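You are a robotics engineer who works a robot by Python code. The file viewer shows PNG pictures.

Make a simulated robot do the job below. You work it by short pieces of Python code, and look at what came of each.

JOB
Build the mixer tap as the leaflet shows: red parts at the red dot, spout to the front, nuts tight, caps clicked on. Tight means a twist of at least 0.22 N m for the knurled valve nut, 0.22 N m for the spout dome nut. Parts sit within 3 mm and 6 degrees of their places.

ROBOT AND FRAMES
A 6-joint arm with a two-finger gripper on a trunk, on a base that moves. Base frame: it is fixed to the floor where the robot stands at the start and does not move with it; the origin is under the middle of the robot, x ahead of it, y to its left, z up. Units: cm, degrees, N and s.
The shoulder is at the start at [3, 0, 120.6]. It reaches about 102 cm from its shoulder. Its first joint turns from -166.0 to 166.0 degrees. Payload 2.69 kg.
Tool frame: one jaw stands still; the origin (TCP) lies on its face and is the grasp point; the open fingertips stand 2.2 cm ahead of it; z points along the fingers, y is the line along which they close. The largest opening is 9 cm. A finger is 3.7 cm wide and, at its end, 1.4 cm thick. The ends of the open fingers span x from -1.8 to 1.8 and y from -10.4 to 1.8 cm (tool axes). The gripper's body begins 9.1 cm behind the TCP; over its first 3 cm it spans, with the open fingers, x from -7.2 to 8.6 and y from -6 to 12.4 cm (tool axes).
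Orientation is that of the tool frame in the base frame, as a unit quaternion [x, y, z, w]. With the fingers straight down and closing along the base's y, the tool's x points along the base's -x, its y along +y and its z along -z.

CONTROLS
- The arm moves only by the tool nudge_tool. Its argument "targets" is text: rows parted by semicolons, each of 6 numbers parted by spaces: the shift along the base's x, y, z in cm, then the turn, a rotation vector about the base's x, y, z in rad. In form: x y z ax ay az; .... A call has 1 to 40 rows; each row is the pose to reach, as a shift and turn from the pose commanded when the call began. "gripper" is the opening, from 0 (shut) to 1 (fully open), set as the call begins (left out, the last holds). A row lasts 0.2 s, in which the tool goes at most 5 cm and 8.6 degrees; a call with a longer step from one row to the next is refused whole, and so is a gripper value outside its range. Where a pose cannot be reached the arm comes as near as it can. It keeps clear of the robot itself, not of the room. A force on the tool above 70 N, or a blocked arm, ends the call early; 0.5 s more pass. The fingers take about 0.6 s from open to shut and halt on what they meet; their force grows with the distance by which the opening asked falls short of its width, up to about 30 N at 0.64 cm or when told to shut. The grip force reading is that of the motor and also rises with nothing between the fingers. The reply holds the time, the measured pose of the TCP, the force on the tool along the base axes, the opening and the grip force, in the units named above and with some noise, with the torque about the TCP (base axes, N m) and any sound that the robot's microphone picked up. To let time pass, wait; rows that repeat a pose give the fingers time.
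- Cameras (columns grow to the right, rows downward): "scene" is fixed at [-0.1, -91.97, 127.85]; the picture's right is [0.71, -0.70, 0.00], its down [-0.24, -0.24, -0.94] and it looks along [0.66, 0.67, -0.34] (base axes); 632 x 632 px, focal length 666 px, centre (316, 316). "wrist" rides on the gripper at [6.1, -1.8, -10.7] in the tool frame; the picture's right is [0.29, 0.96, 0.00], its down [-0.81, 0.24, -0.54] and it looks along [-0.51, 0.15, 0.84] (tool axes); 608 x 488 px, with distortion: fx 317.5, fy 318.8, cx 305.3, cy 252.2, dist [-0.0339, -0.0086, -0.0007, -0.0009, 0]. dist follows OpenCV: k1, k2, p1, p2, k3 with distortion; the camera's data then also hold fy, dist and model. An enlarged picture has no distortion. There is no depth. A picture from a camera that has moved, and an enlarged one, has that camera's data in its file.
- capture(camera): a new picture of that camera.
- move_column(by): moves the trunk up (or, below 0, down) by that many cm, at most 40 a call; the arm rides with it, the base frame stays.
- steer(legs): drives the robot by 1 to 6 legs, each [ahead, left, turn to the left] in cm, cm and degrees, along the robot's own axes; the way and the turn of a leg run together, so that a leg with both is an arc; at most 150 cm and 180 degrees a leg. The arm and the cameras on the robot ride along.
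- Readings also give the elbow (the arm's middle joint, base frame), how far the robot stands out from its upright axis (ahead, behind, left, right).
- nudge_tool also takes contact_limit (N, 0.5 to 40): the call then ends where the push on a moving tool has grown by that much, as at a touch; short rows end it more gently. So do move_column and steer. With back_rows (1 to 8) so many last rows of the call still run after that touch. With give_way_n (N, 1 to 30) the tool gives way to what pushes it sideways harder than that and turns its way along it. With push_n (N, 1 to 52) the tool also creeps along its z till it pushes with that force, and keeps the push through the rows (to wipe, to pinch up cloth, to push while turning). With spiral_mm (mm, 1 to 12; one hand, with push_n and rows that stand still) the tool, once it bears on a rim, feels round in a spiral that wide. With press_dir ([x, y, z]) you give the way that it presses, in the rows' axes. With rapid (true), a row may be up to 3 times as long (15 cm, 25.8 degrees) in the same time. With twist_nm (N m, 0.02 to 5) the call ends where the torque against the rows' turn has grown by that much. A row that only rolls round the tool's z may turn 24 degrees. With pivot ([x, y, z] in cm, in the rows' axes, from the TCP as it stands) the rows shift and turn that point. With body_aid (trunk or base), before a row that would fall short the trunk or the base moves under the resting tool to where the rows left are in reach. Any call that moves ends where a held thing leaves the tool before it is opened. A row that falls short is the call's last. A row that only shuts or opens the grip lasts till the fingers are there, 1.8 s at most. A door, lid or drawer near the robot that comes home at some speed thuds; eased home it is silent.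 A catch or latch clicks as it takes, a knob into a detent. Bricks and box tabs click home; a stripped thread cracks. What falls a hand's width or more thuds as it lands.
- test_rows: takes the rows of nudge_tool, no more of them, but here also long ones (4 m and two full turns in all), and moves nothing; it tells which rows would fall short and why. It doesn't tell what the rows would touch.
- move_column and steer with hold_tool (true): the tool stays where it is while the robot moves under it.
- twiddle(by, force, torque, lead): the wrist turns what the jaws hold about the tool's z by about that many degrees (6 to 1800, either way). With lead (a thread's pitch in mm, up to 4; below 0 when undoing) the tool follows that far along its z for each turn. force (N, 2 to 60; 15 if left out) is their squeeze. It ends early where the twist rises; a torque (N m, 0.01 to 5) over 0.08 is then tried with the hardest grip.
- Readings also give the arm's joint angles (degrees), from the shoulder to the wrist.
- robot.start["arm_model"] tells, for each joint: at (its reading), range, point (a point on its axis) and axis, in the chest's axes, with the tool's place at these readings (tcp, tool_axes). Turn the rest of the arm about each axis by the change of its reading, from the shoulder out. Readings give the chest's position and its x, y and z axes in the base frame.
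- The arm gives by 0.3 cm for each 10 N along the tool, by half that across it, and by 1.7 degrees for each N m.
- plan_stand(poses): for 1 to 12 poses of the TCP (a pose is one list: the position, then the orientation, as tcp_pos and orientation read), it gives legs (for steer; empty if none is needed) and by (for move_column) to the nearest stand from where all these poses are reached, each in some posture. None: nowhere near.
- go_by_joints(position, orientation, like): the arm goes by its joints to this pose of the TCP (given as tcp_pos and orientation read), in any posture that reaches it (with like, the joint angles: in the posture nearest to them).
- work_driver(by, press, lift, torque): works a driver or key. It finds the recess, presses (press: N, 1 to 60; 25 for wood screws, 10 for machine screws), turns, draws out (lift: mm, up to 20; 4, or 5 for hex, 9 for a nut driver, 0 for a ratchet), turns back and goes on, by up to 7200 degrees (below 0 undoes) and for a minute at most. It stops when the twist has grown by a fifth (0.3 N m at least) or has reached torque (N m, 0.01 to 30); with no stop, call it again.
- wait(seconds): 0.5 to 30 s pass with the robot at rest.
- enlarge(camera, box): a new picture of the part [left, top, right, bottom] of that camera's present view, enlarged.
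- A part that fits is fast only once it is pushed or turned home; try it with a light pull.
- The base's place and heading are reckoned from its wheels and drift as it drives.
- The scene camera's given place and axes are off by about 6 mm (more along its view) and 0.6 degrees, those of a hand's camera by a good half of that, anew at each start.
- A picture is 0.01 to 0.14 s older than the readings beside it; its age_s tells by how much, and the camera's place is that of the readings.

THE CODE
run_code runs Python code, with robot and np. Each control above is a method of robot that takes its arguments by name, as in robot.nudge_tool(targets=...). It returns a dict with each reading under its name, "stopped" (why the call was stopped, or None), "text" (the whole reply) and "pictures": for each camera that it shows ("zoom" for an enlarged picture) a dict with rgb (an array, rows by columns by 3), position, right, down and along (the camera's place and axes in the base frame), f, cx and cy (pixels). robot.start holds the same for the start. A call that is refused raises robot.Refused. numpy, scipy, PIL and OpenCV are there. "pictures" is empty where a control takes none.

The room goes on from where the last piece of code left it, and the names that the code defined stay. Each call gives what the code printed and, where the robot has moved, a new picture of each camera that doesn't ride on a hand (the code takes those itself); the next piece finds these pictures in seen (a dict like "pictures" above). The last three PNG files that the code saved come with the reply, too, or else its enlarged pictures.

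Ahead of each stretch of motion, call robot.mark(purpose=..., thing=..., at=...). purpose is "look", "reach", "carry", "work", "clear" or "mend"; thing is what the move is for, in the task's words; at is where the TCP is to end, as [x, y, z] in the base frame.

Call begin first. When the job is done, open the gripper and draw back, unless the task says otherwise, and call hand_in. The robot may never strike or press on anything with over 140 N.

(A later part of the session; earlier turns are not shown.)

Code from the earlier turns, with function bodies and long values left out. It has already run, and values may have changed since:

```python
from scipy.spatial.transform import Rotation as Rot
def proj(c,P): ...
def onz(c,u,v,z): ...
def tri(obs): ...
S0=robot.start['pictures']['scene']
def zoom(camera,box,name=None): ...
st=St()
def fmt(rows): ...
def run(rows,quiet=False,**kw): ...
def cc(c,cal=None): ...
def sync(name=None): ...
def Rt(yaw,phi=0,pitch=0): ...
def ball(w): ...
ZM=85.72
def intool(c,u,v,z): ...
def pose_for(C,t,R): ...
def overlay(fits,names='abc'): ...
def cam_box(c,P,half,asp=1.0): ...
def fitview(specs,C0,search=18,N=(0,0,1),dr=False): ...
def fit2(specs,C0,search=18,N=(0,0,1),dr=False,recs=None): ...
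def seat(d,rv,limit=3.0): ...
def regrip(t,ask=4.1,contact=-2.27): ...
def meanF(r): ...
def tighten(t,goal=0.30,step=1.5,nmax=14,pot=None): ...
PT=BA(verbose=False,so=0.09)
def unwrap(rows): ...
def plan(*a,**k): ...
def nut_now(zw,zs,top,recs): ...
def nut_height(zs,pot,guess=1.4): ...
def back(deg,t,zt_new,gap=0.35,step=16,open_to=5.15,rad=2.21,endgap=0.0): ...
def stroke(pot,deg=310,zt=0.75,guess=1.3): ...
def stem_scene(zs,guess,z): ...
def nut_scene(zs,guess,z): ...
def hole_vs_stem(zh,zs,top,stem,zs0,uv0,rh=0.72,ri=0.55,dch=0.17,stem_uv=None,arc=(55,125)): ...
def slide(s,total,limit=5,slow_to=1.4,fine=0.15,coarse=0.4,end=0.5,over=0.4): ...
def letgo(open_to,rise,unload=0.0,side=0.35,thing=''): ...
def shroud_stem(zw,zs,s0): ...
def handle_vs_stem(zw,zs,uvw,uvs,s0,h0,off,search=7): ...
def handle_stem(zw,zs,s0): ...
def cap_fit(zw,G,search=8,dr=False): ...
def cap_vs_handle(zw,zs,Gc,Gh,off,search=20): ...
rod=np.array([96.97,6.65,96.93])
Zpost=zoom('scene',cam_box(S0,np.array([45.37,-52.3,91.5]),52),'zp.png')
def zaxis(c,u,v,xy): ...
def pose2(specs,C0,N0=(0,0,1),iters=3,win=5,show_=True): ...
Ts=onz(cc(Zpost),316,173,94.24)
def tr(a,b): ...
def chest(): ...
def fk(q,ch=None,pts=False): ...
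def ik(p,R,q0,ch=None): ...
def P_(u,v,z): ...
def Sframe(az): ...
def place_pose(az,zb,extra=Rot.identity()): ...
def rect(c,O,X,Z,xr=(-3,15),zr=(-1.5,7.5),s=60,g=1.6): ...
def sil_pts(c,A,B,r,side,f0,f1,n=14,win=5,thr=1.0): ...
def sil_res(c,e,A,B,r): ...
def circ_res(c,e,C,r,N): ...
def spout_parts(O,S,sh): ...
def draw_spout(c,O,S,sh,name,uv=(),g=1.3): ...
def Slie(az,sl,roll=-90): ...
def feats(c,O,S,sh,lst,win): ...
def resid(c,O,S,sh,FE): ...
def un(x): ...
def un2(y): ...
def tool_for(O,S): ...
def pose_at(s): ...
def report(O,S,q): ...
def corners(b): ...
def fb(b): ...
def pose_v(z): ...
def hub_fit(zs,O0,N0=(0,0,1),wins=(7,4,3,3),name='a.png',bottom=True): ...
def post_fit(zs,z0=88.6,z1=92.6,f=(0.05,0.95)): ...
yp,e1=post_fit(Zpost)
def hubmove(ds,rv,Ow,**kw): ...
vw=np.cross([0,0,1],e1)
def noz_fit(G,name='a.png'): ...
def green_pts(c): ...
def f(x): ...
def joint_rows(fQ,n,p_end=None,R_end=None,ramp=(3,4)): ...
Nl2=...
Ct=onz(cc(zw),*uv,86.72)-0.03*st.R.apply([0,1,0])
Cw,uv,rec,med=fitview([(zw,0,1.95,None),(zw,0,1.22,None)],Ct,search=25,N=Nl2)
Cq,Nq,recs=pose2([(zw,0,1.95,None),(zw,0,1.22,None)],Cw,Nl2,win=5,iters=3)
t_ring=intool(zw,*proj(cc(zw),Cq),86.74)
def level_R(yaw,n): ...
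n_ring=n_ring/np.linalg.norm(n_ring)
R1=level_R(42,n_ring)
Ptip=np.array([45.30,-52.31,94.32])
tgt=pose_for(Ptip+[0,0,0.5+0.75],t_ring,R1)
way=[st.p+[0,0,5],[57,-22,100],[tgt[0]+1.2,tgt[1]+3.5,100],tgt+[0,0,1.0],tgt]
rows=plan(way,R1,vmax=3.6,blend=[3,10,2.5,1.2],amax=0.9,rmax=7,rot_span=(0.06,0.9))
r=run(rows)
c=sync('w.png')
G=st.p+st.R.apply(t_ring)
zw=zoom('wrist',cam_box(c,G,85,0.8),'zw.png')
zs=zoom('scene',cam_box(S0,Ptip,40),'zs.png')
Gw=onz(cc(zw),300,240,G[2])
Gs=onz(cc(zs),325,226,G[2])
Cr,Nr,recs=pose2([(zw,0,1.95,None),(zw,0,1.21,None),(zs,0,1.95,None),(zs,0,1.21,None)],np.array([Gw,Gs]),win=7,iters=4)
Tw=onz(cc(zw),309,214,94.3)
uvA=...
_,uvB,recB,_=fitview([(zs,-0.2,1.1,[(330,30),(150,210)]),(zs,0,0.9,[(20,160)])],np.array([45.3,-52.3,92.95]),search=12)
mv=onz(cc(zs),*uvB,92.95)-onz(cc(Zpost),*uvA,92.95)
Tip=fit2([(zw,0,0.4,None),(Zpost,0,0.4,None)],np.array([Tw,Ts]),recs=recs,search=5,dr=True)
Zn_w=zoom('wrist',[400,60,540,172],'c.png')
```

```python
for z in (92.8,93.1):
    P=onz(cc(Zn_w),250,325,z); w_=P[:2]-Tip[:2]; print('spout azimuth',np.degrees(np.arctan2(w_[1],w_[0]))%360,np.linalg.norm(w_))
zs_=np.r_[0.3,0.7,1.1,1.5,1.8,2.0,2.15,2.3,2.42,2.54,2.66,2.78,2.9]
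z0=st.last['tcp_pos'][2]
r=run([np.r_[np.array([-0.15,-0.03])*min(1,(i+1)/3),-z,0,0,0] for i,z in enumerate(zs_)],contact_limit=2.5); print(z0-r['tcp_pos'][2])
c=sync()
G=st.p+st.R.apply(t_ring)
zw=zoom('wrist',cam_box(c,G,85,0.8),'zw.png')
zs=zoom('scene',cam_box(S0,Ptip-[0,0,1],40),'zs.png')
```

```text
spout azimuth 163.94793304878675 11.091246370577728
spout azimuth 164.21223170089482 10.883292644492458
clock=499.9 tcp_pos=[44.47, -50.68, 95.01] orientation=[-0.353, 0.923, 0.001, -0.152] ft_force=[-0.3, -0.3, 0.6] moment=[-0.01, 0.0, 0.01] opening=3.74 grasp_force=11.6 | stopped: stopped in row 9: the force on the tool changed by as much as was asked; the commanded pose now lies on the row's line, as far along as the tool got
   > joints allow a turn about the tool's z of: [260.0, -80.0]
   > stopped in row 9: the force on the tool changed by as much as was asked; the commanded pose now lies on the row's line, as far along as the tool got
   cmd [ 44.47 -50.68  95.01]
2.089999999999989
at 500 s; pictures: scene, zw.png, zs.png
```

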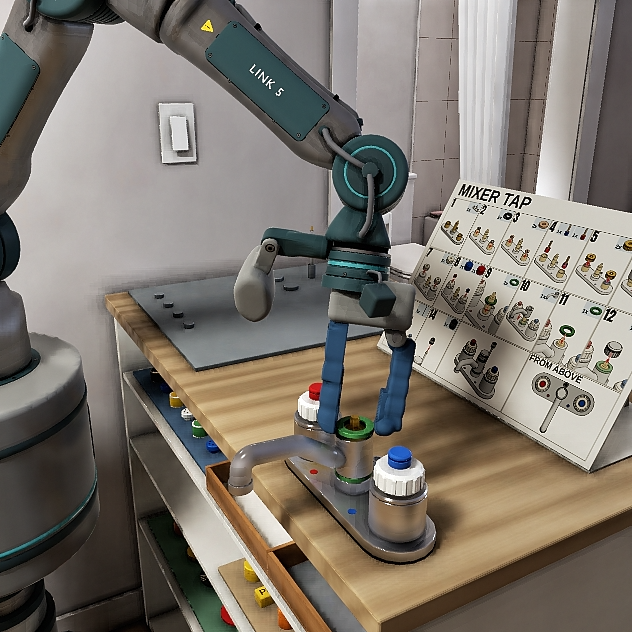

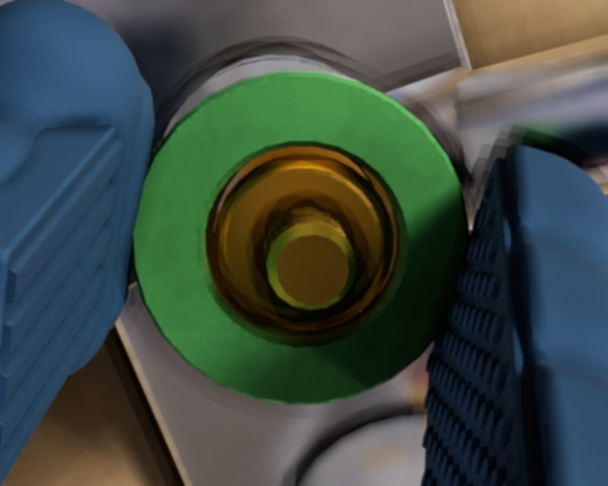

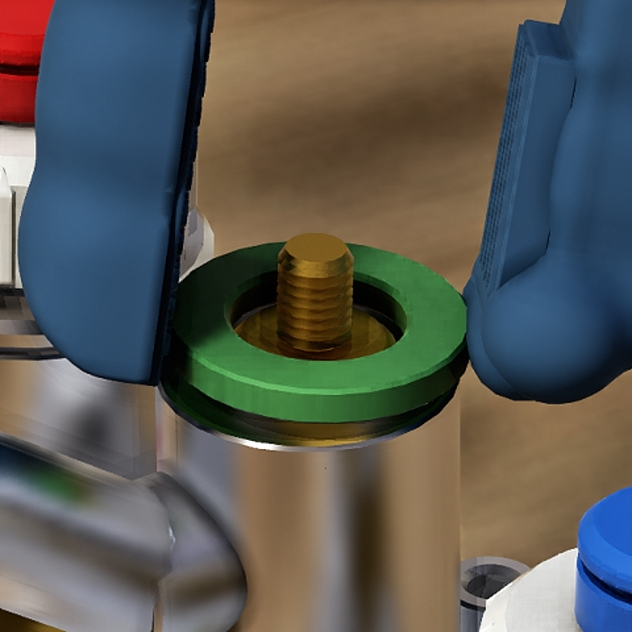

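```python
letgo(4.6,3.6,side=0.35,thing='second green ring')
Zr2=zoom('scene',cam_box(S0,Ptip-[0,0,1],40),'zs.png')
Zr2w=zoom('wrist',cam_box(st.c,Ptip-[0,0,1],60,0.8),'zw.png'); Wr2b=st.c
Dn=PT['dome'].copy()
Zd=zoom('scene',cam_box(S0,Dn-[0,0,0.8],18),'zd.png')
for yw,ph,pt in ((25,4,-14),(30,4,-15),(20,4,-13)):
    R=Rt(yw,ph,pt); 
    for dz in (0,4):
        p=pose_for(Dn+[0,0,dz-0.9],[0,-2.2,1.35],R); q,e=ik(p,R,[0,75,0,25,0,70,-25]); print(yw,ph,pt,dz,R.apply([0,0,-1]).round(2),q.round(0),round(e,2))
```

```text
clock=501.4 tcp_pos=[44.29, -50.46, 98.53] orientation=[-0.353, 0.923, 0.003, -0.152] ft_force=[-0.3, 0.0, 0.2] moment=[-0.01, 0.0, 0.02] opening=4.54 grasp_force=0.0 | stopped: None
   > joints allow a turn about the tool's z of: [260.0, -70.0]
   cmd [ 44.235 -50.513  98.611]
25 4 -14 0 [-0.19 -0.16  0.97] [  0.  72.   0.  30.  10.  68. -28.] 0.0
25 4 -14 4 [-0.19 -0.16  0.97] [  0.  71.   0.  26.  10.  73. -27.] 0.0
30 4 -15 0 [-0.19 -0.19  0.96] [  1.  71.   0.  31.  12.  67. -34.] 0.0
30 4 -15 4 [-0.19 -0.19  0.96] [  1.  70.   0.  27.  11.  72. -33.] 0.0
20 4 -13 0 [-0.19 -0.14  0.97] [ -0.  73.   0.  27.   9.  69. -22.] 0.0
20 4 -13 4 [-0.19 -0.14  0.97] [ -0.  72.   0.  22.   8.  75. -21.] 0.0
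at 501 s; pictures: scene, zs.png, zw.png, zd.png
```

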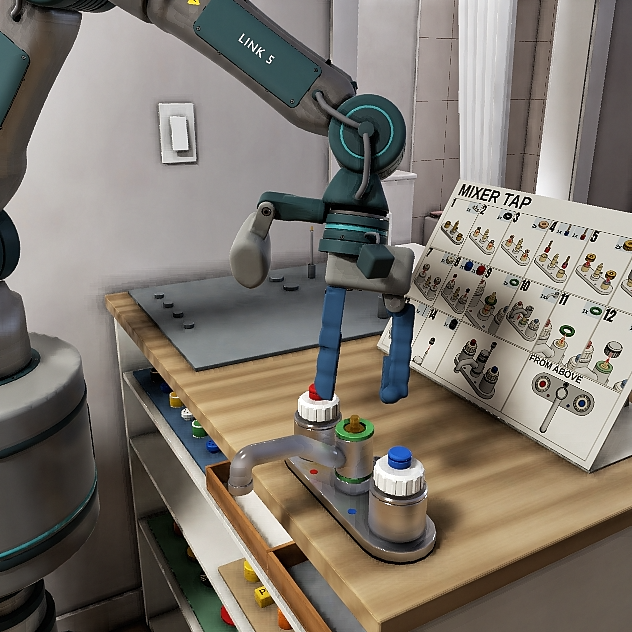

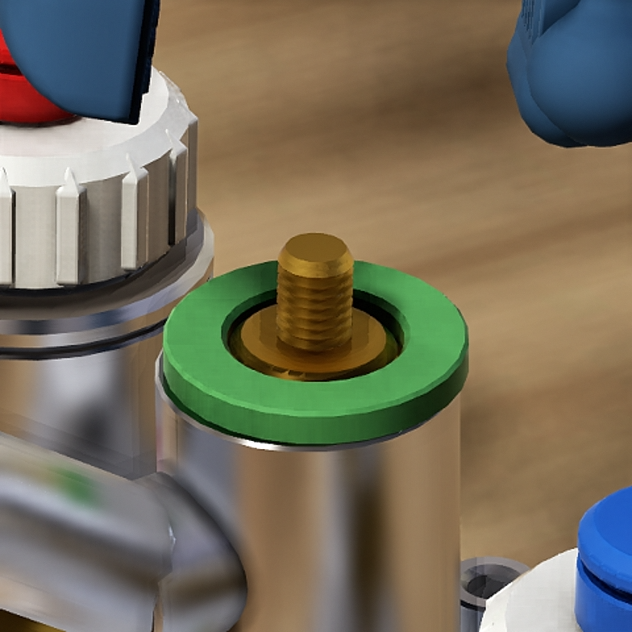

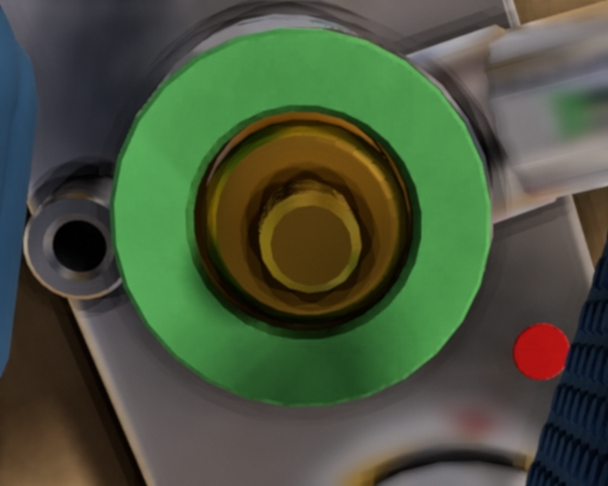

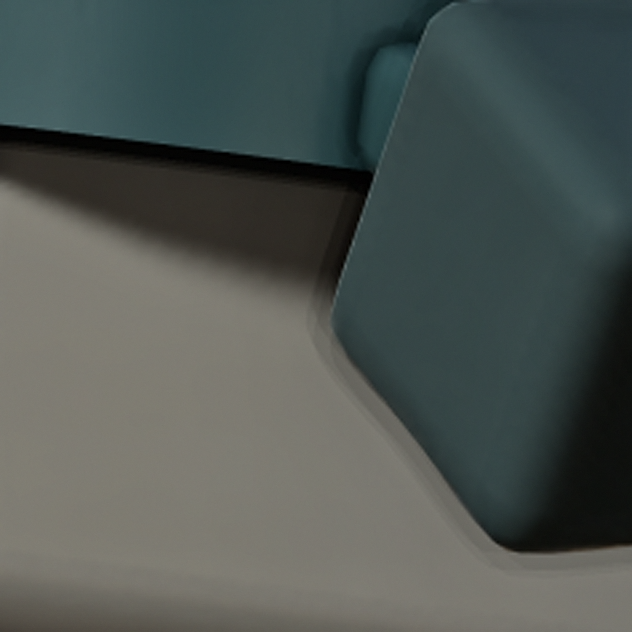

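```python
R1=Rt(24,4,-13)
tgt=pose_for(Dn+[0,0,3.3-0.9],[0,-2.3,1.35],R1); print(tgt)
way=[[52,-42,101],[72,-20,101],[100,-2.5,98.5],tgt+[-0.4,-0.8,2.2],tgt]
rows=plan(way,R1,vmax=4.6,blend=[4,10,6,2],rmax=6,rot_span=(0.05,0.8)); print(len(rows),robot.test_rows(targets=fmt(rows))['text'][:300])
worst=99
for q_ in rows[-10:]:
    p=st.p+q_[:3]; R=Rot.from_rotvec(q_[3:])*st.R; t_=R.inv().apply(rod-p); print(p.round(1),t_.round(1))
print(ik(tgt+[-0.4,-0.8,2.2],R1,[0,75,0,25,0,70,-25]))
```

```text
[107.675   6.594  91.447]
23 every row is in reach
[ 83.7 -12.7 100. ] [-20.2  10.6   5.9]
[ 87.5 -10.3  99.6] [-15.5  10.7   5.6]
[91.2 -8.  99.3] [-10.9  10.5   5. ]
[94.9 -5.7 99. ] [-6.3 10.2  4.1]
[98.5 -3.2 98.4] [-2.1  9.5  2.6]
[101.7  -0.4  97.2] [1.6 8.3 0.5]
[104.4   2.6  95.5] [ 4.8  6.9 -2. ]
[106.7   5.2  93.9] [ 7.5  5.5 -4.4]
[107.5   6.3  92.1] [ 8.3  4.9 -6.5]
[107.7   6.6  91.4] [ 8.3  4.8 -7.2]
(array([  0.647,  70.384,   0.   ,  23.833,   9.18 ,  75.699, -25.613]), np.float64(7.105427357601002e-14))
at 501 s; pictures: scene
```

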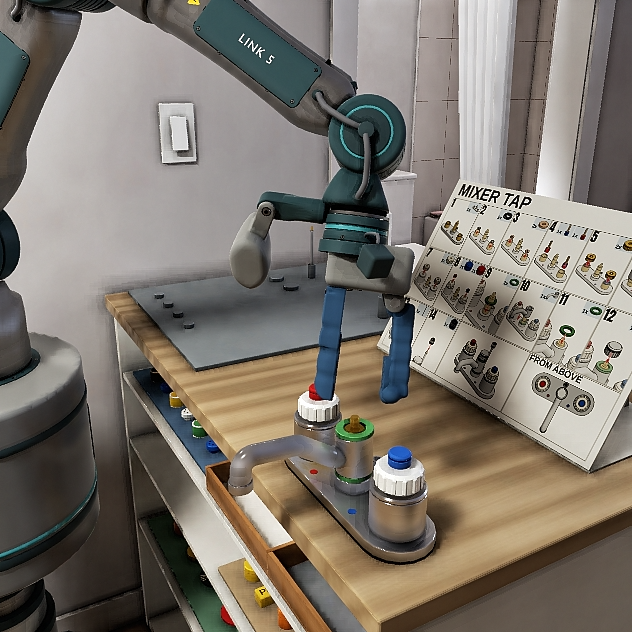

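```python
robot.mark(purpose='reach',thing='dome nut',at=[float(v) for v in pose_for(Dn-[0,0,0.9],[0,-2.05,1.35],R1)])
r=run(rows); print(r['joint angles'])
c=sync('w.png')
zw=zoom('wrist',cam_box(c,Dn-[0,0,0.5],70,0.8),'zw.png')
zs=zoom('scene',cam_box(S0,Dn+[0,0,0.3],20),'zs.png')
```

```text
clock=506.4 tcp_pos=[107.6, 6.74, 91.58] orientation=[-0.207, 0.971, 0.057, 0.104] ft_force=[-1.3, -0.5, 0.5] moment=[0.11, -0.04, 0.05] opening=4.54 grasp_force=0.1 | stopped: None
   > joints allow a turn about the tool's z of: [190.0, -140.0]
   cmd [107.675   6.594  91.447]
[-0.1, 69.2, 0.0, 28.8, 9.4, 71.5, -26.1]
at 506 s; pictures: scene, w.png, zw.png, zs.png
```

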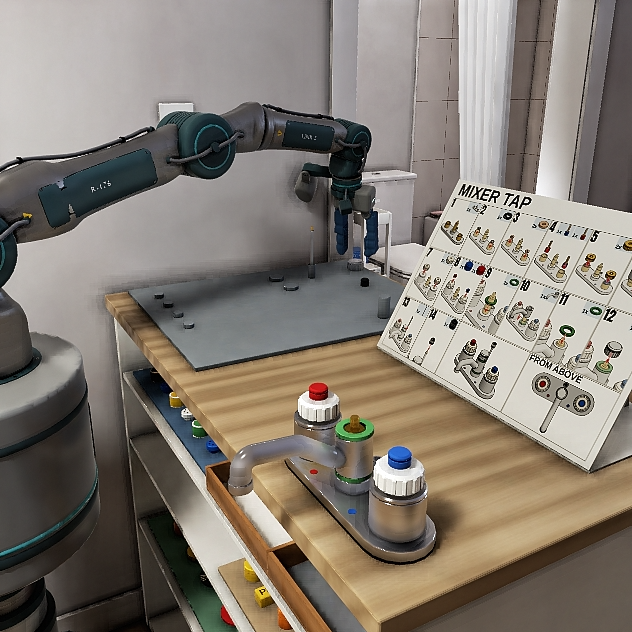

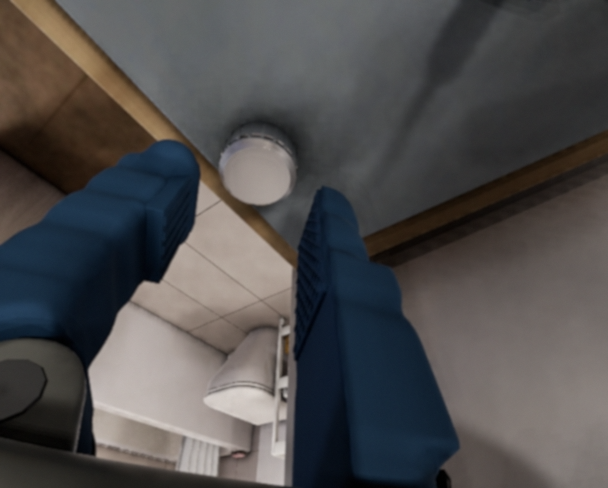

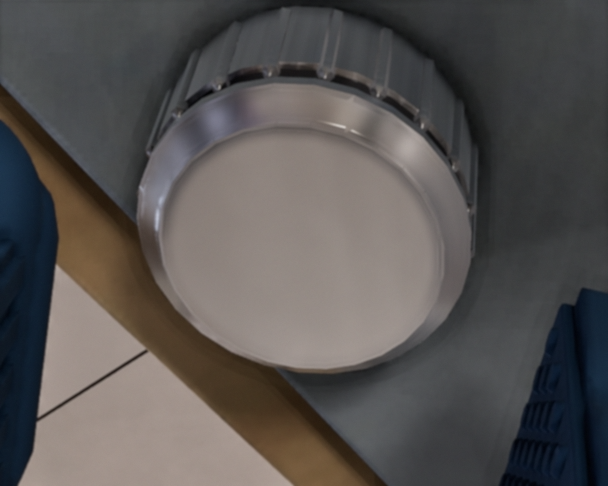

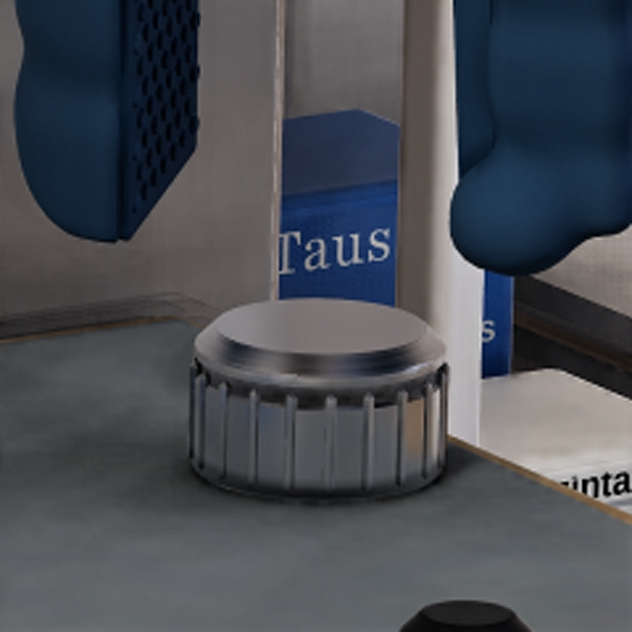

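```python
recs=[]
Gw=onz(cc(zw),302,248,87.8); Gs=onz(cc(zs),321,325,87.8)
Dt=fit2([(zw,0,1.53,None),(zs,0,1.53,None)],np.array([Gw,Gs]),recs=recs,dr=True,search=6)
Db=fit2([(zw,-2.07,1.84,[(215,325)]),(zs,-2.07,1.84,[(20,160)])],np.array([Gw,Gs]),recs=recs,dr=False,search=6)
overlay(recs); uv=proj(cc(zw),recs[0][1]); print(Dt,Db,intool(zw,*uv,Dt[2]))
Zdn_s=zs; Zdn_w=zw
```

```text
fit2 [108.608   4.476  87.807] miss 0.112 [([298.4, 255.5], 1.09, np.float64(0.002)), ([320.8, 326.0], 0.26, np.float64(-0.008))]
fit2 [108.651   4.567  87.706] miss 0.195 [([308.1, 257.0], 0.68, 0.0), ([320.8, 330.5], 0.75, 0.0)]
[108.608   4.476  87.807] [108.651   4.567  87.706] [ 0.809 -2.63   3.291]
at 506 s; pictures: a.png, b.png
```

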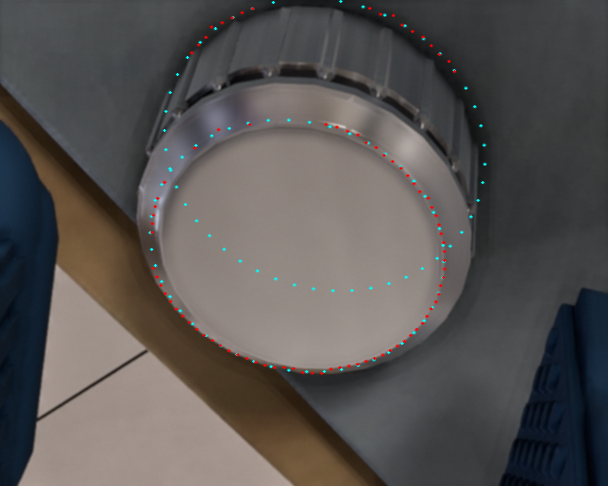

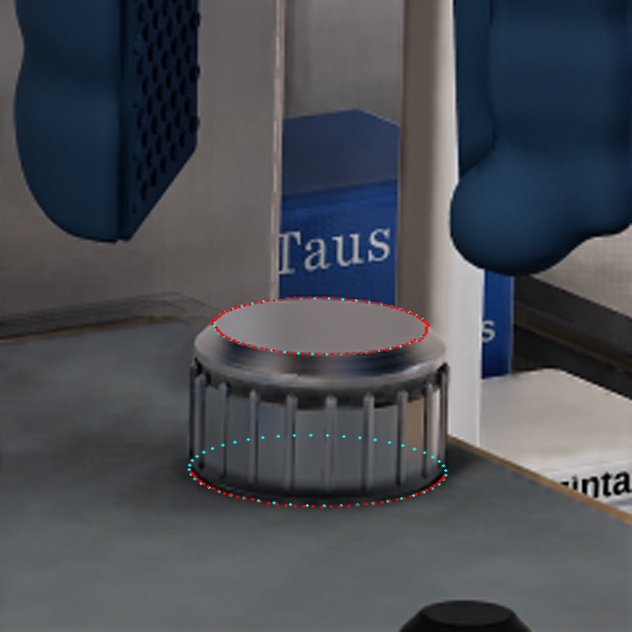

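```python
Dt,e_=tri([(cc(zw),302.5,248),(cc(zs),320.8,326)]); print(Dt,e_)
Dw=onz(cc(zw),302.5,248,87.76); print(Dw)
R1=Rt(24,1.5,-12.5)
Dm=np.r_[Dw[:2],ZM+1.08]
tgt=pose_for(Dm,[0,-2.02,1.3],R1); d=tgt-st.p; rv=(R1*st.R.inv()).as_rotvec(); print(d,np.degrees(rv),[(tgt+R1.apply(v_))[2]-ZM for v_ in ([1.6,0,2.2],ball(4.54)+[1.35,0,0])])
r=seat(d,rv,limit=2.5)
c=sync('w.png')
zw=zoom('wrist',cam_box(c,Dm+[0,0,0.4],85,0.8),'zw.png')
zs=zoom('scene',cam_box(S0,Dm+[0,0,0.5],20),'zs.png')
print(st.R.inv().apply(Dm-st.p))
```

```text
[108.515   4.432  87.827] [0.08521318492965614, 0.08521318492967475]
[108.485   4.505  87.76 ]
[-0.189 -0.503 -3.244] [-2.391 -0.495 -0.506] [np.float64(-0.09167258657471677), np.float64(0.739878952219911)]
clock=507.3 tcp_pos=[107.61, 6.79, 91.38] orientation=[-0.203, 0.972, 0.055, 0.105] ft_force=[0.8, -0.3, -0.1] moment=[0.0, 0.04, -0.05] opening=4.54 grasp_force=0.1 | stopped: stopped in row 2: the force on the tool changed by as much as was asked; the commanded pose now lies on the row's line, as far along as the tool got
   > joints allow a turn about the tool's z of: [190.0, -140.0]
   > stopped in row 2: the force on the tool changed by as much as was asked; the commanded pose now lies on the row's line, as far along as the tool got
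   cmd [107.61   6.79  91.38]
[ 1.022 -2.583  4.264]
at 507 s; pictures: scene, w.png, zw.png, zs.png
```

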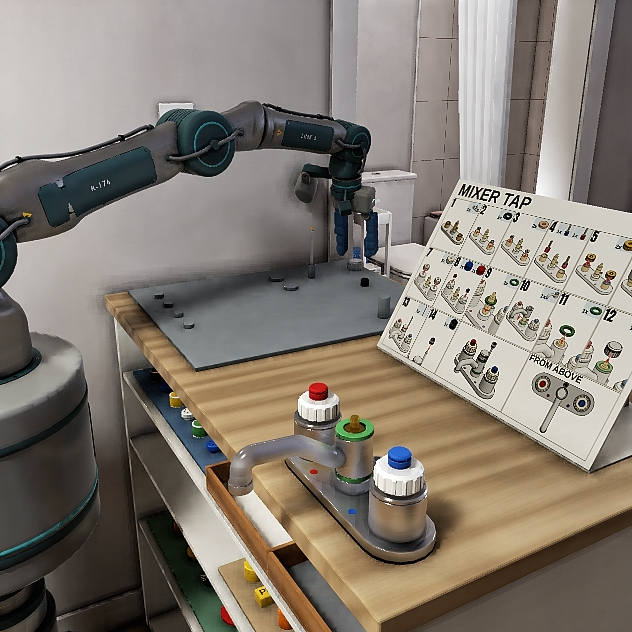

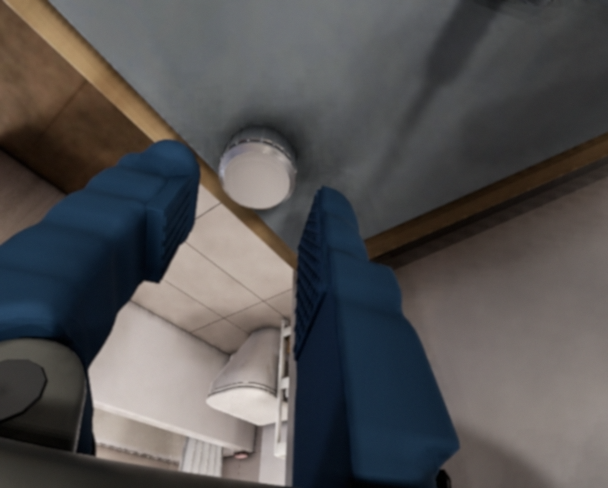

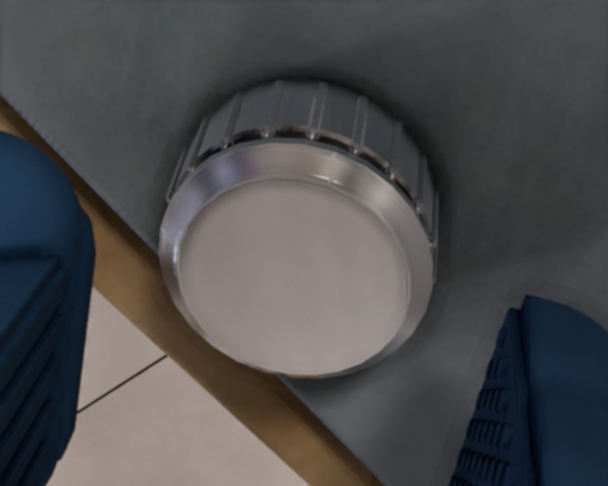

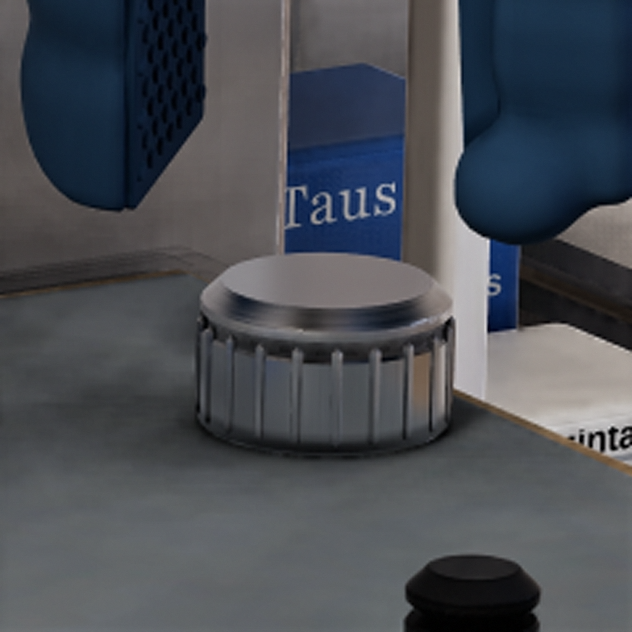

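```python
Dw=onz(cc(zw),294,276,87.76); print(Dw)
Dm=np.r_[Dw[:2],ZM+1.2]
tgt=pose_for(Dm,[0,-2.02,1.3],R1); d=tgt-st.p; rv=(R1*st.R.inv()).as_rotvec(); print(d,np.degrees(rv))
fz=[0.08,0.22,0.38,0.54,0.7,0.83,0.92,0.97,1.0]; fl=[0.15,0.4,0.65,0.85,1,1,1,1,1]
r=run([np.r_[d[:2]*b,d[2]*a,rv*b] for a,b in zip(fz,fl)],contact_limit=6)
c=sync('w.png')
zw=zoom('wrist',cam_box(c,Dm+[0,0,0.4],85,0.8),'zw.png')
zs=zoom('scene',cam_box(S0,Dm+[0,0,0.5],20),'zs.png')
print(st.R.inv().apply(Dm-st.p))
```

```text
[108.629   4.485  87.76 ]
[-0.009 -0.43  -3.098] [-2.191 -0.368 -0.15 ]
clock=510.1 tcp_pos=[107.45, 6.17, 88.26] orientation=[-0.207, 0.972, 0.036, 0.102] ft_force=[0.4, 0.7, 0.2] moment=[-0.03, -0.03, 0.0] opening=4.54 grasp_force=0.0 | stopped: None
   > joints allow a turn about the tool's z of: [190.0, -140.0]
   cmd [107.564   6.185  88.242]
[-0.186 -1.881  1.462]
at 510 s; pictures: scene, w.png, zw.png, zs.png
```

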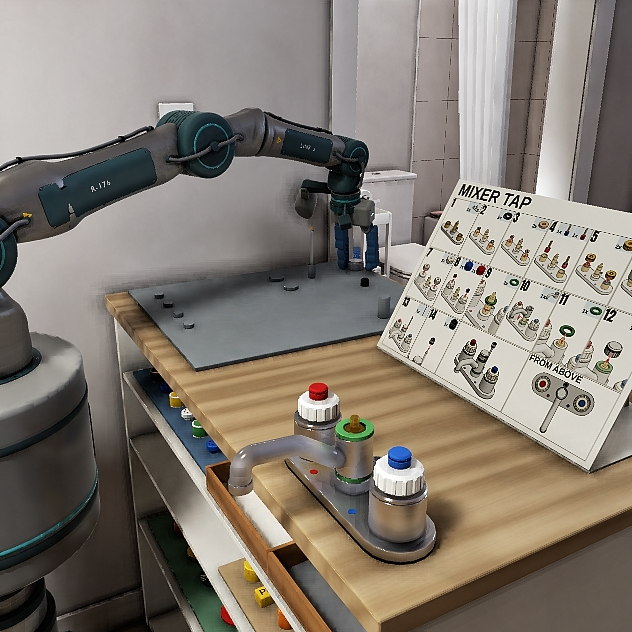

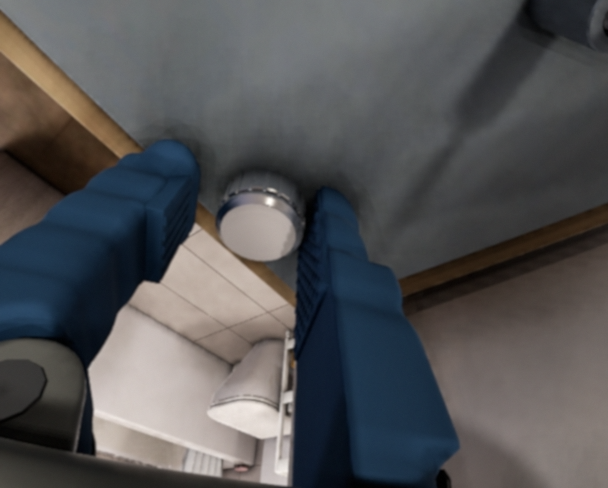

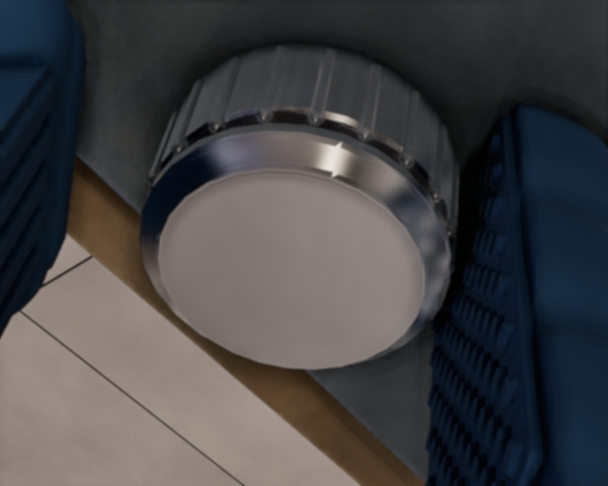

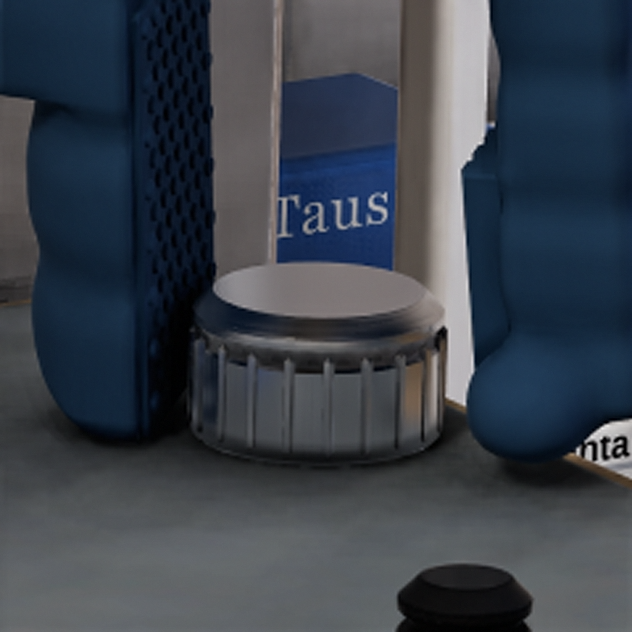

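```python
r=run([[0,0,-0.05,0,0,0]]*3,gripper=3.2/9)
c=sync()
zw=zoom('wrist',cam_box(c,Dm+[0,0,0.4],85,0.8),'zw.png'); Zdg=zw; Wdg=c
zs=zoom('scene',cam_box(S0,Dm+[0,0,0.5],20),'zs.png')
G=onz(cc(zw),298,270,87.76)
C,uv,rec,med=fitview([(zw,0,1.48,None)],G,search=10,dr=True); overlay([rec]); t_dome=intool(zw,*uv,87.76); n_dome=st.R.inv().apply([0,0,1]); print(t_dome,n_dome,med,rec[4])
```

```text
clock=511.0 tcp_pos=[107.4, 6.19, 88.26] orientation=[-0.207, 0.972, 0.033, 0.103] ft_force=[-0.9, -0.2, 2.2] moment=[-0.07, -0.02, -0.04] opening=3.49 grasp_force=14.2 | stopped: None
   > mean force: [-0.82, -0.15, 1.83]
   > joints allow a turn about the tool's z of: [190.0, -140.0]
   cmd [107.424   5.959  88.314]
[-0.597 -1.879  0.648] [-0.213  0.021 -0.977] 1.4021819398936652 -0.0013190865004939583
at 511 s; pictures: scene, zw.png, zs.png, a.png
```

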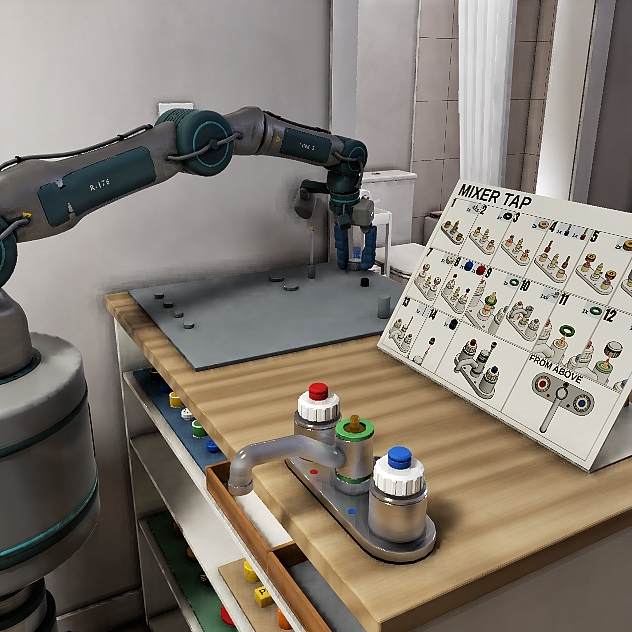

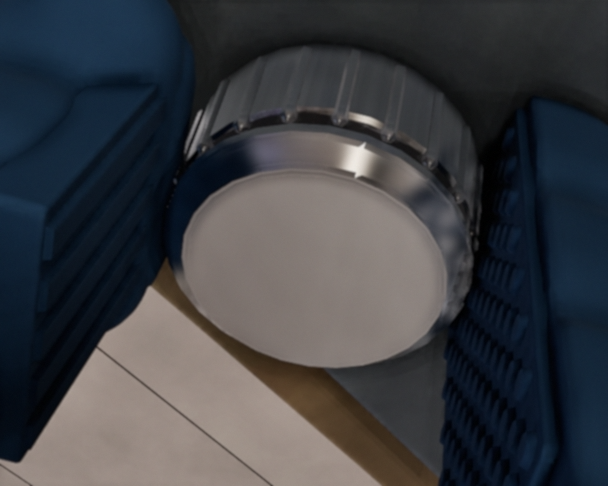

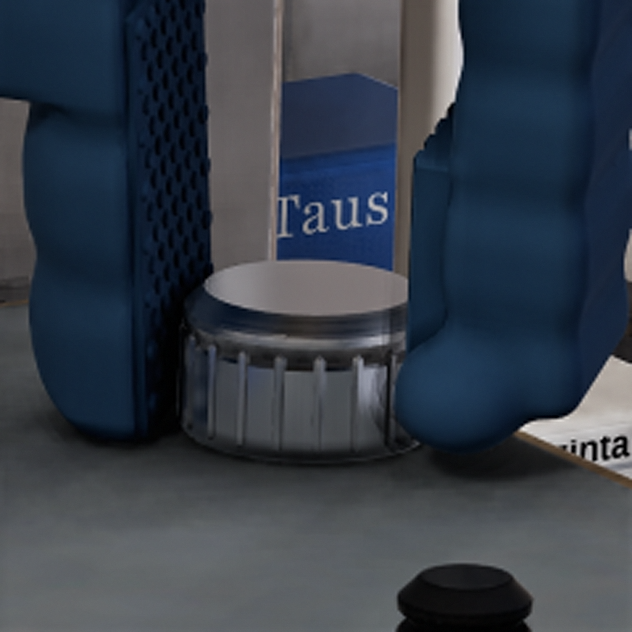

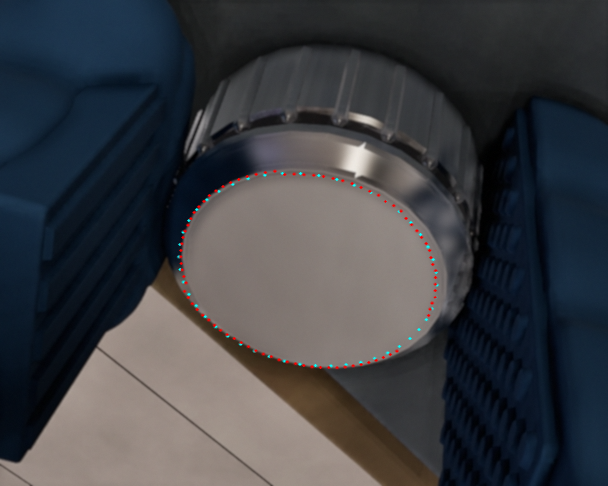

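```python
t_dome=intool(zw,314,269,87.78); print(t_dome)
R2=Rot.from_euler('z',42-24,degrees=True)*st.R
Ptip=np.array([45.27,-52.31,94.35]); HD=2.05
tgt=pose_for(Ptip+[0,0,HD+0.6],t_dome,R2); print(tgt)
way=[st.p+[-0.3,-0.3,5.5],[100,-2.8,98.5],[72,-20,101.5],[tgt[0]+2.5,tgt[1]+3.0,101],tgt+[0,0,1.0],tgt]
rows=plan(way,R2,vmax=4.0,blend=[3,6,10,2.5,1.2],amax=1.0,rot_span=(0.3,0.9)); print(len(rows),robot.test_rows(targets=fmt(rows))['text'][:300])
for q_ in rows[:9]:
    p=st.p+q_[:3]; R=Rot.from_rotvec(q_[3:])*st.R; t_=R.inv().apply(rod-p); print(p.round(1),t_.round(1)); assert t_[1]>3.8
robot.mark(purpose='carry',thing='dome nut',at=[float(v) for v in pose_for(Ptip+[0,0,HD-0.3],t_dome,R2)])
r=run(rows); print(r['joint angles'])
c=sync('w.png')
G=st.p+st.R.apply(t_dome)
zw=zoom('wrist',cam_box(c,G-[0,0,1.5],85,0.8),'zw.png')
zs=zoom('scene',cam_box(S0,Ptip+[0,0,0.5],40),'zs.png')
```

```text
[-0.44  -1.842  0.595]
[ 43.628 -51.327  97.525]
28 every row is in reach
[107.2   6.   88.8] [ 7.2  4.9 -9.8]
[107.1   5.9  90.2] [ 7.4  5.  -8.4]
[106.8   5.6  92.6] [ 7.5  5.1 -5.9]
[105.3   3.7  94.9] [ 5.9  6.1 -3.2]
[103.    1.   96.4] [ 3.1  7.7 -1. ]
[100.5  -1.7  97.7] [0. 9. 1.]
[97.6 -4.1 98.6] [-3.3 10.   2.7]
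[94.4 -6.2 99.1] [-6.9 10.7  4. ]
[91.1 -8.3 99.5] [-10.6  11.2   5.1]
clock=517.8 tcp_pos=[43.75, -51.15, 97.58] orientation=[-0.355, 0.929, 0.051, 0.096] ft_force=[1.2, -0.2, -1.0] moment=[0.01, 0.02, 0.01] opening=3.49 grasp_force=14.7 | stopped: None
   > joints allow a turn about the tool's z of: [290.0, -50.0]
   cmd [ 43.628 -51.327  97.525]
[76.2, 33.3, 0.0, 88.5, 11.2, 65.8, -123.3]
at 518 s; pictures: scene, w.png, zw.png, zs.png
```

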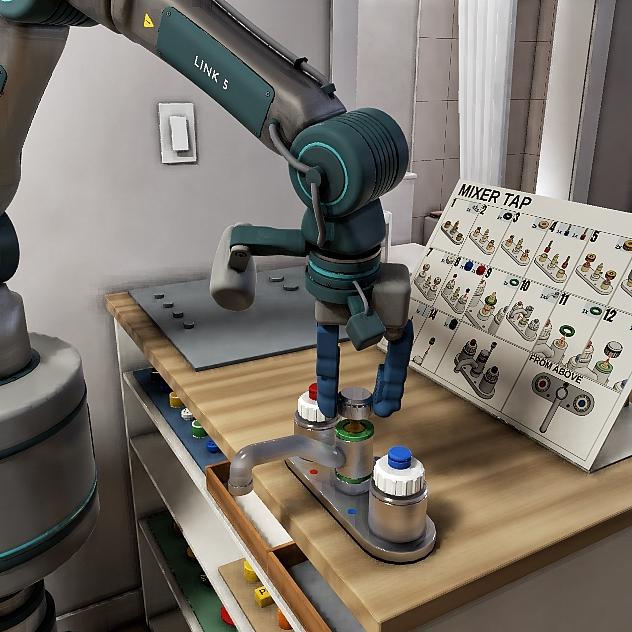

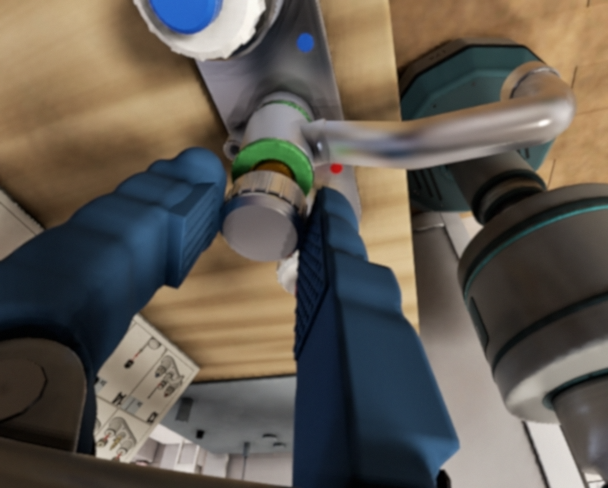

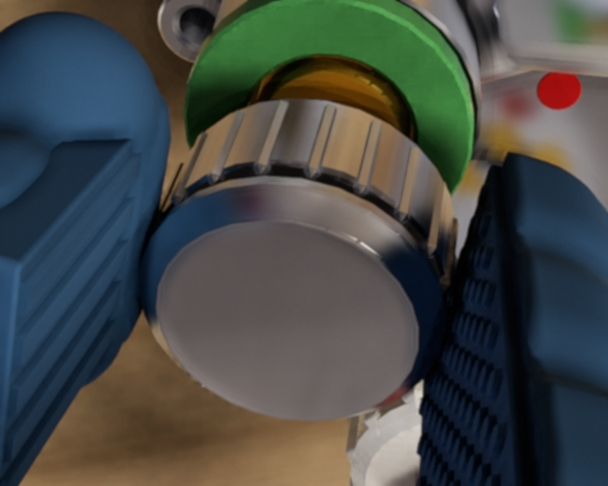

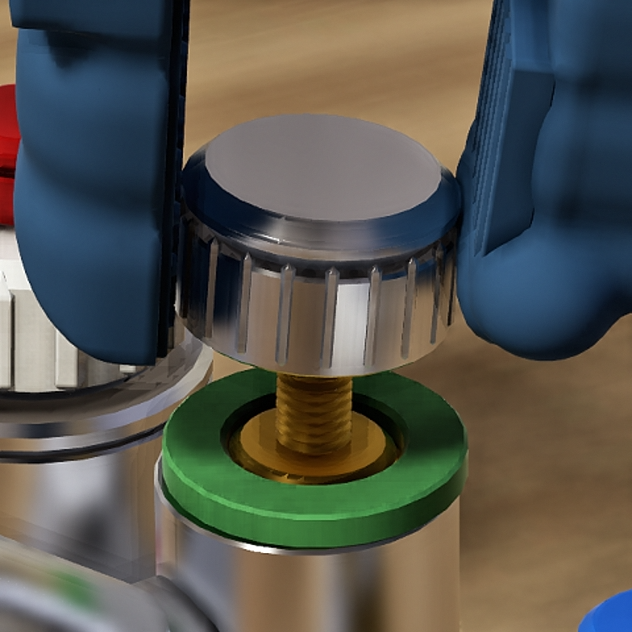

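```python
Zn1w=zw; Zn1s=zs; Wn1=c
Gw=onz(cc(zw),287,320,G[2]); Gs=onz(cc(zs),324,166,G[2])
spec=[(zw,0,1.52,None),(zw,-2.03,1.78,[(235,300)]),(zs,0,1.52,None),(zs,-2.03,1.78,[(30,150)])]
Cd,Nd,recs=pose2(spec,np.array([Gw,Gs]),win=5,iters=4)
Rw=onz(cc(zw),330,130,93.08); Rs=onz(cc(zs),315,440,93.08)
Rg_=fit2([(zw,0,1.95,[(170,20)]),(zw,0,1.22,[(215,335)]),(zs,0,1.95,[(320,220)]),(zs,0,1.22,[(320,220)])],np.array([Rw,Rs]),recs=recs,search=16)
overlay(recs)
# post against ring, from the pictures taken when the ring was laid
rr=[]; R0_=fit2([(Zr2w,0,1.95,None),(Zr2w,0,1.22,None),(Zr2,0,1.95,None),(Zr2,0,1.22,None)],np.array([onz(cc(Zr2w),303,222,93.08),onz(cc(Zr2),315,338,93.08)]),recs=rr,search=8)
T0_=fit2([(Zr2w,0,0.4,None),(Zr2,0,0.4,None)],np.array([onz(cc(Zr2w),309,245,94.35),onz(cc(Zr2),315,248,94.35)]),recs=rr,search=5)
toff=T0_-R0_; print('tip-ring',toff)
d=Rg_+toff-(Cd-Nd*2.03); print('tip - nut mouth',d,'tilt',np.degrees(Nd[:2]))
```

```text
pose2 [ 45.507 -52.18   96.865] miss 0.043 N [ 0.033 -0.028  0.999] tilt 2.5 med 0.73
fit2 [ 45.36 -52.28  93.  ] miss 0.047 [([328.9, 135.0], 0.74, 0.0), ([314.3, 438.9], 1.04, 0.0)]
fit2 [ 45.167 -52.417  93.142] miss 0.063 [([305.8, 225.5], 1.33, 0.0), ([312.6, 334.5], 1.24, 0.0)]
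fit2 [ 45.171 -52.415  94.418] miss 0.033 [([311.4, 246.0], 0.74, 0.0), ([316.1, 247.5], 0.26, 0.0)]
tip-ring [0.004 0.001 1.276]
tip - nut mouth [-0.077 -0.155 -0.562] tilt [ 1.884 -1.599]
at 518 s; pictures: a.png, b.png
```

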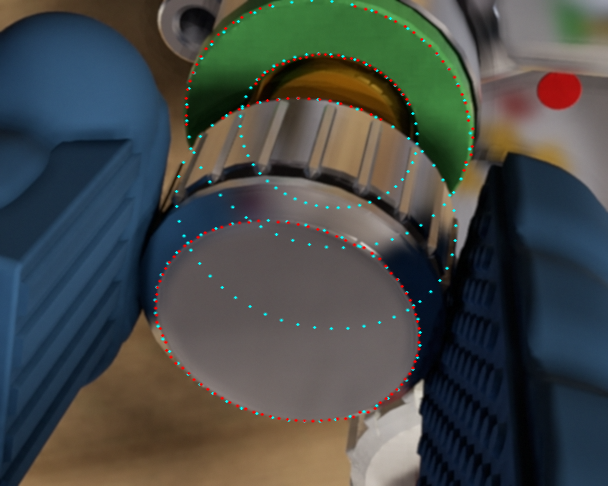

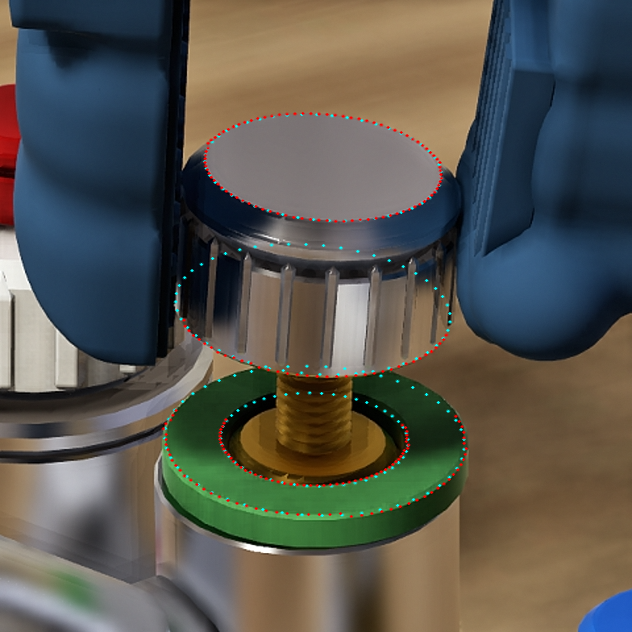

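```python
Mouth=Cd-Nd*2.03
lat=np.r_[d[:2]*0.9,0]
ds=[lat*min(1,(i+1)/3)+[0,0,-z] for i,z in enumerate(np.r_[0.05,0.15,0.3,np.arange(0.42,1.9,0.11)])]
z0=st.last['tcp_pos'][2]
r=hubmove(ds,np.radians([-1.4,-1.65,0]),Mouth,contact_limit=3); print(z0-r['tcp_pos'][2])
c=sync()
G=st.p+st.R.apply(t_dome)
zw=zoom('wrist',cam_box(c,G-[0,0,1.5],85,0.8))
zs=zoom('scene',cam_box(S0,Ptip+[0,0,0.5],40))
def dome_now(zw,zs,G):
    Gs=np.r_[45.3,-52.3,G[2]-0.1]
    Cw,_,_,_=fitview([(zw,0,1.52,None),(zw,-2.03,1.78,[(235,300)])],G,search=20); Cs,_,_,_=fitview([(zs,0,1.52,None),(zs,-2.03,1.78,[(30,150)])],Gs,search=30)
    Cd,Nd,recs=pose2([(zw,0,1.52,None),(zw,-2.03,1.78,[(235,300)]),(zs,0,1.52,None),(zs,-2.03,1.78,[(30,150)])],np.array([Cw,Cs]),win=5,iters=3)
    Rg_=fit2([(zw,0,1.95,[(200,340)]),(zs,0,1.95,[(10,170)]),(zs,-0.45,1.98,[(30,150)])],np.array([45.33,-52.29,93.03]),recs=recs,search=14)
    overlay(recs); print('mouth - ring',Cd-Nd*2.03-Rg_,'tilt',np.degrees(Nd[:2])); return Cd,Nd,Rg_
Cd,Nd,Rg_=dome_now(zw,zs,G)
```

```text
clock=519.8 tcp_pos=[43.64, -51.27, 96.78] orientation=[-0.358, 0.927, 0.035, 0.104] ft_force=[0.7, -0.2, -1.0] moment=[-0.01, 0.01, -0.01] opening=3.49 grasp_force=14.5 | stopped: stopped in row 8: the force on the tool changed by as much as was asked; the commanded pose now lies on the row's line, as far along as the tool got
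   > joints allow a turn about the tool's z of: [290.0, -40.0]
   > stopped in row 8: the force on the tool changed by as much as was asked; the commanded pose now lies on the row's line, as far along as the tool got
   cmd [ 43.64 -51.27  96.78]
0.7999999999999972
pose2 [ 45.484 -52.161  96.205] miss 0.093 N [0.015 0.006 1.   ] tilt 0.9 med 0.67
fit2 [ 44.953 -52.486  93.183] miss 0.044 [([337.4, 146.0], 0.53, 0.0), ([308.9, 443.3], 0.62, 0.0)]
mouth - ring [0.502 0.313 0.992] tilt [0.833 0.322]
at 520 s; pictures: scene, a.png, b.png
```

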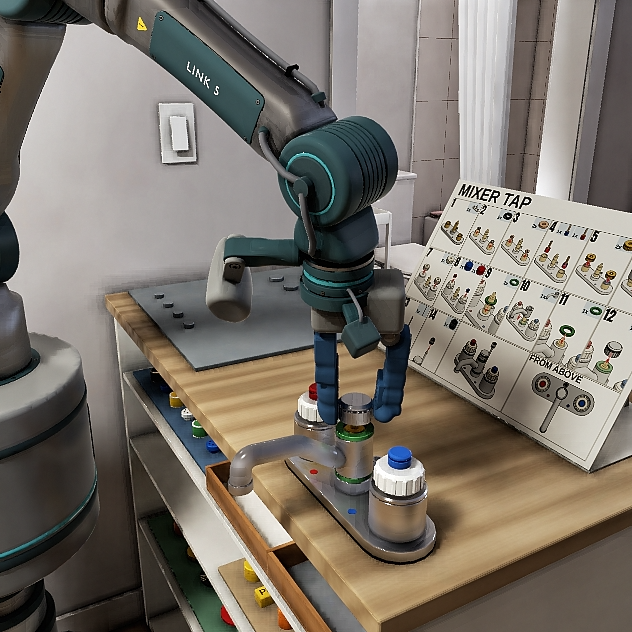

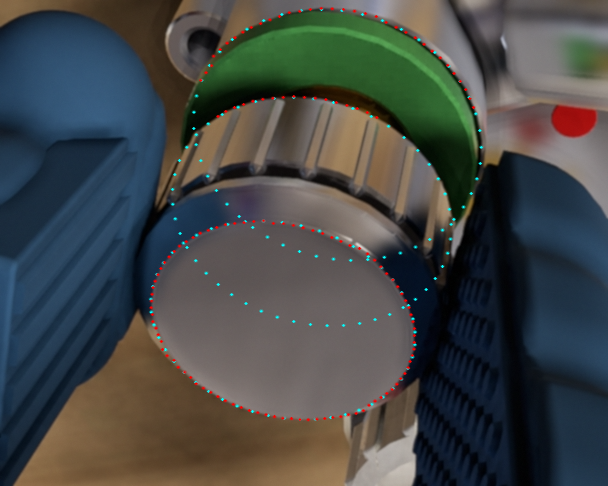

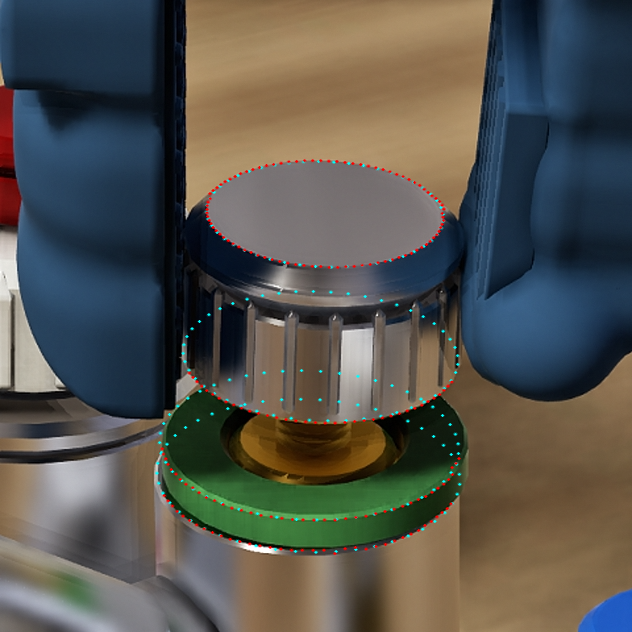

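```python
def ring_ref(zw,zs,G=np.array([45.33,-52.29,93.03]),uvw=None):
    recs=[]; Gw=G if uvw is None else onz(cc(zw),*uvw,G[2])
    Cw,uw,rec,m=fitview([(zw,0,1.93,[(205,335)]),(zw,-0.48,1.99,[(215,325)])],Gw,search=14); recs.append(rec)
    return Cw,uw,rec
Cw,uw,rec=ring_ref(zw,zs); 
Cw0,uw0,rec0=ring_ref(Zn1w,Zn1s,uvw=(329,135)); print(uw0,uw)
P1,e_=tri([(cc(zw),*uw),(cc(Zn1s),314.3,438.9)]); P0,e0_=tri([(cc(Zn1w),*uw0),(cc(Zn1s),314.3,438.9)]); print(P1,e_,P0,e0_)
overlay([rec]); print('mouth - ring',Cd-Nd*2.03-P1, 'lateral',(Cd-Nd*2.03-P1)@e1,'along',(Cd-Nd*2.03-P1)@vw)
```

```text
[330.948 133.206] [331.221 165.039]
[ 45.312 -52.223  93.001] [0.050738885108223386, 0.0507388851082284] [ 45.309 -52.311  93.034] [0.013987320438691903, 0.013987320438664396]
mouth - ring [0.143 0.051 1.174] lateral 0.05638719147326948 along 0.1406774644909353
at 520 s; pictures: a.png
```

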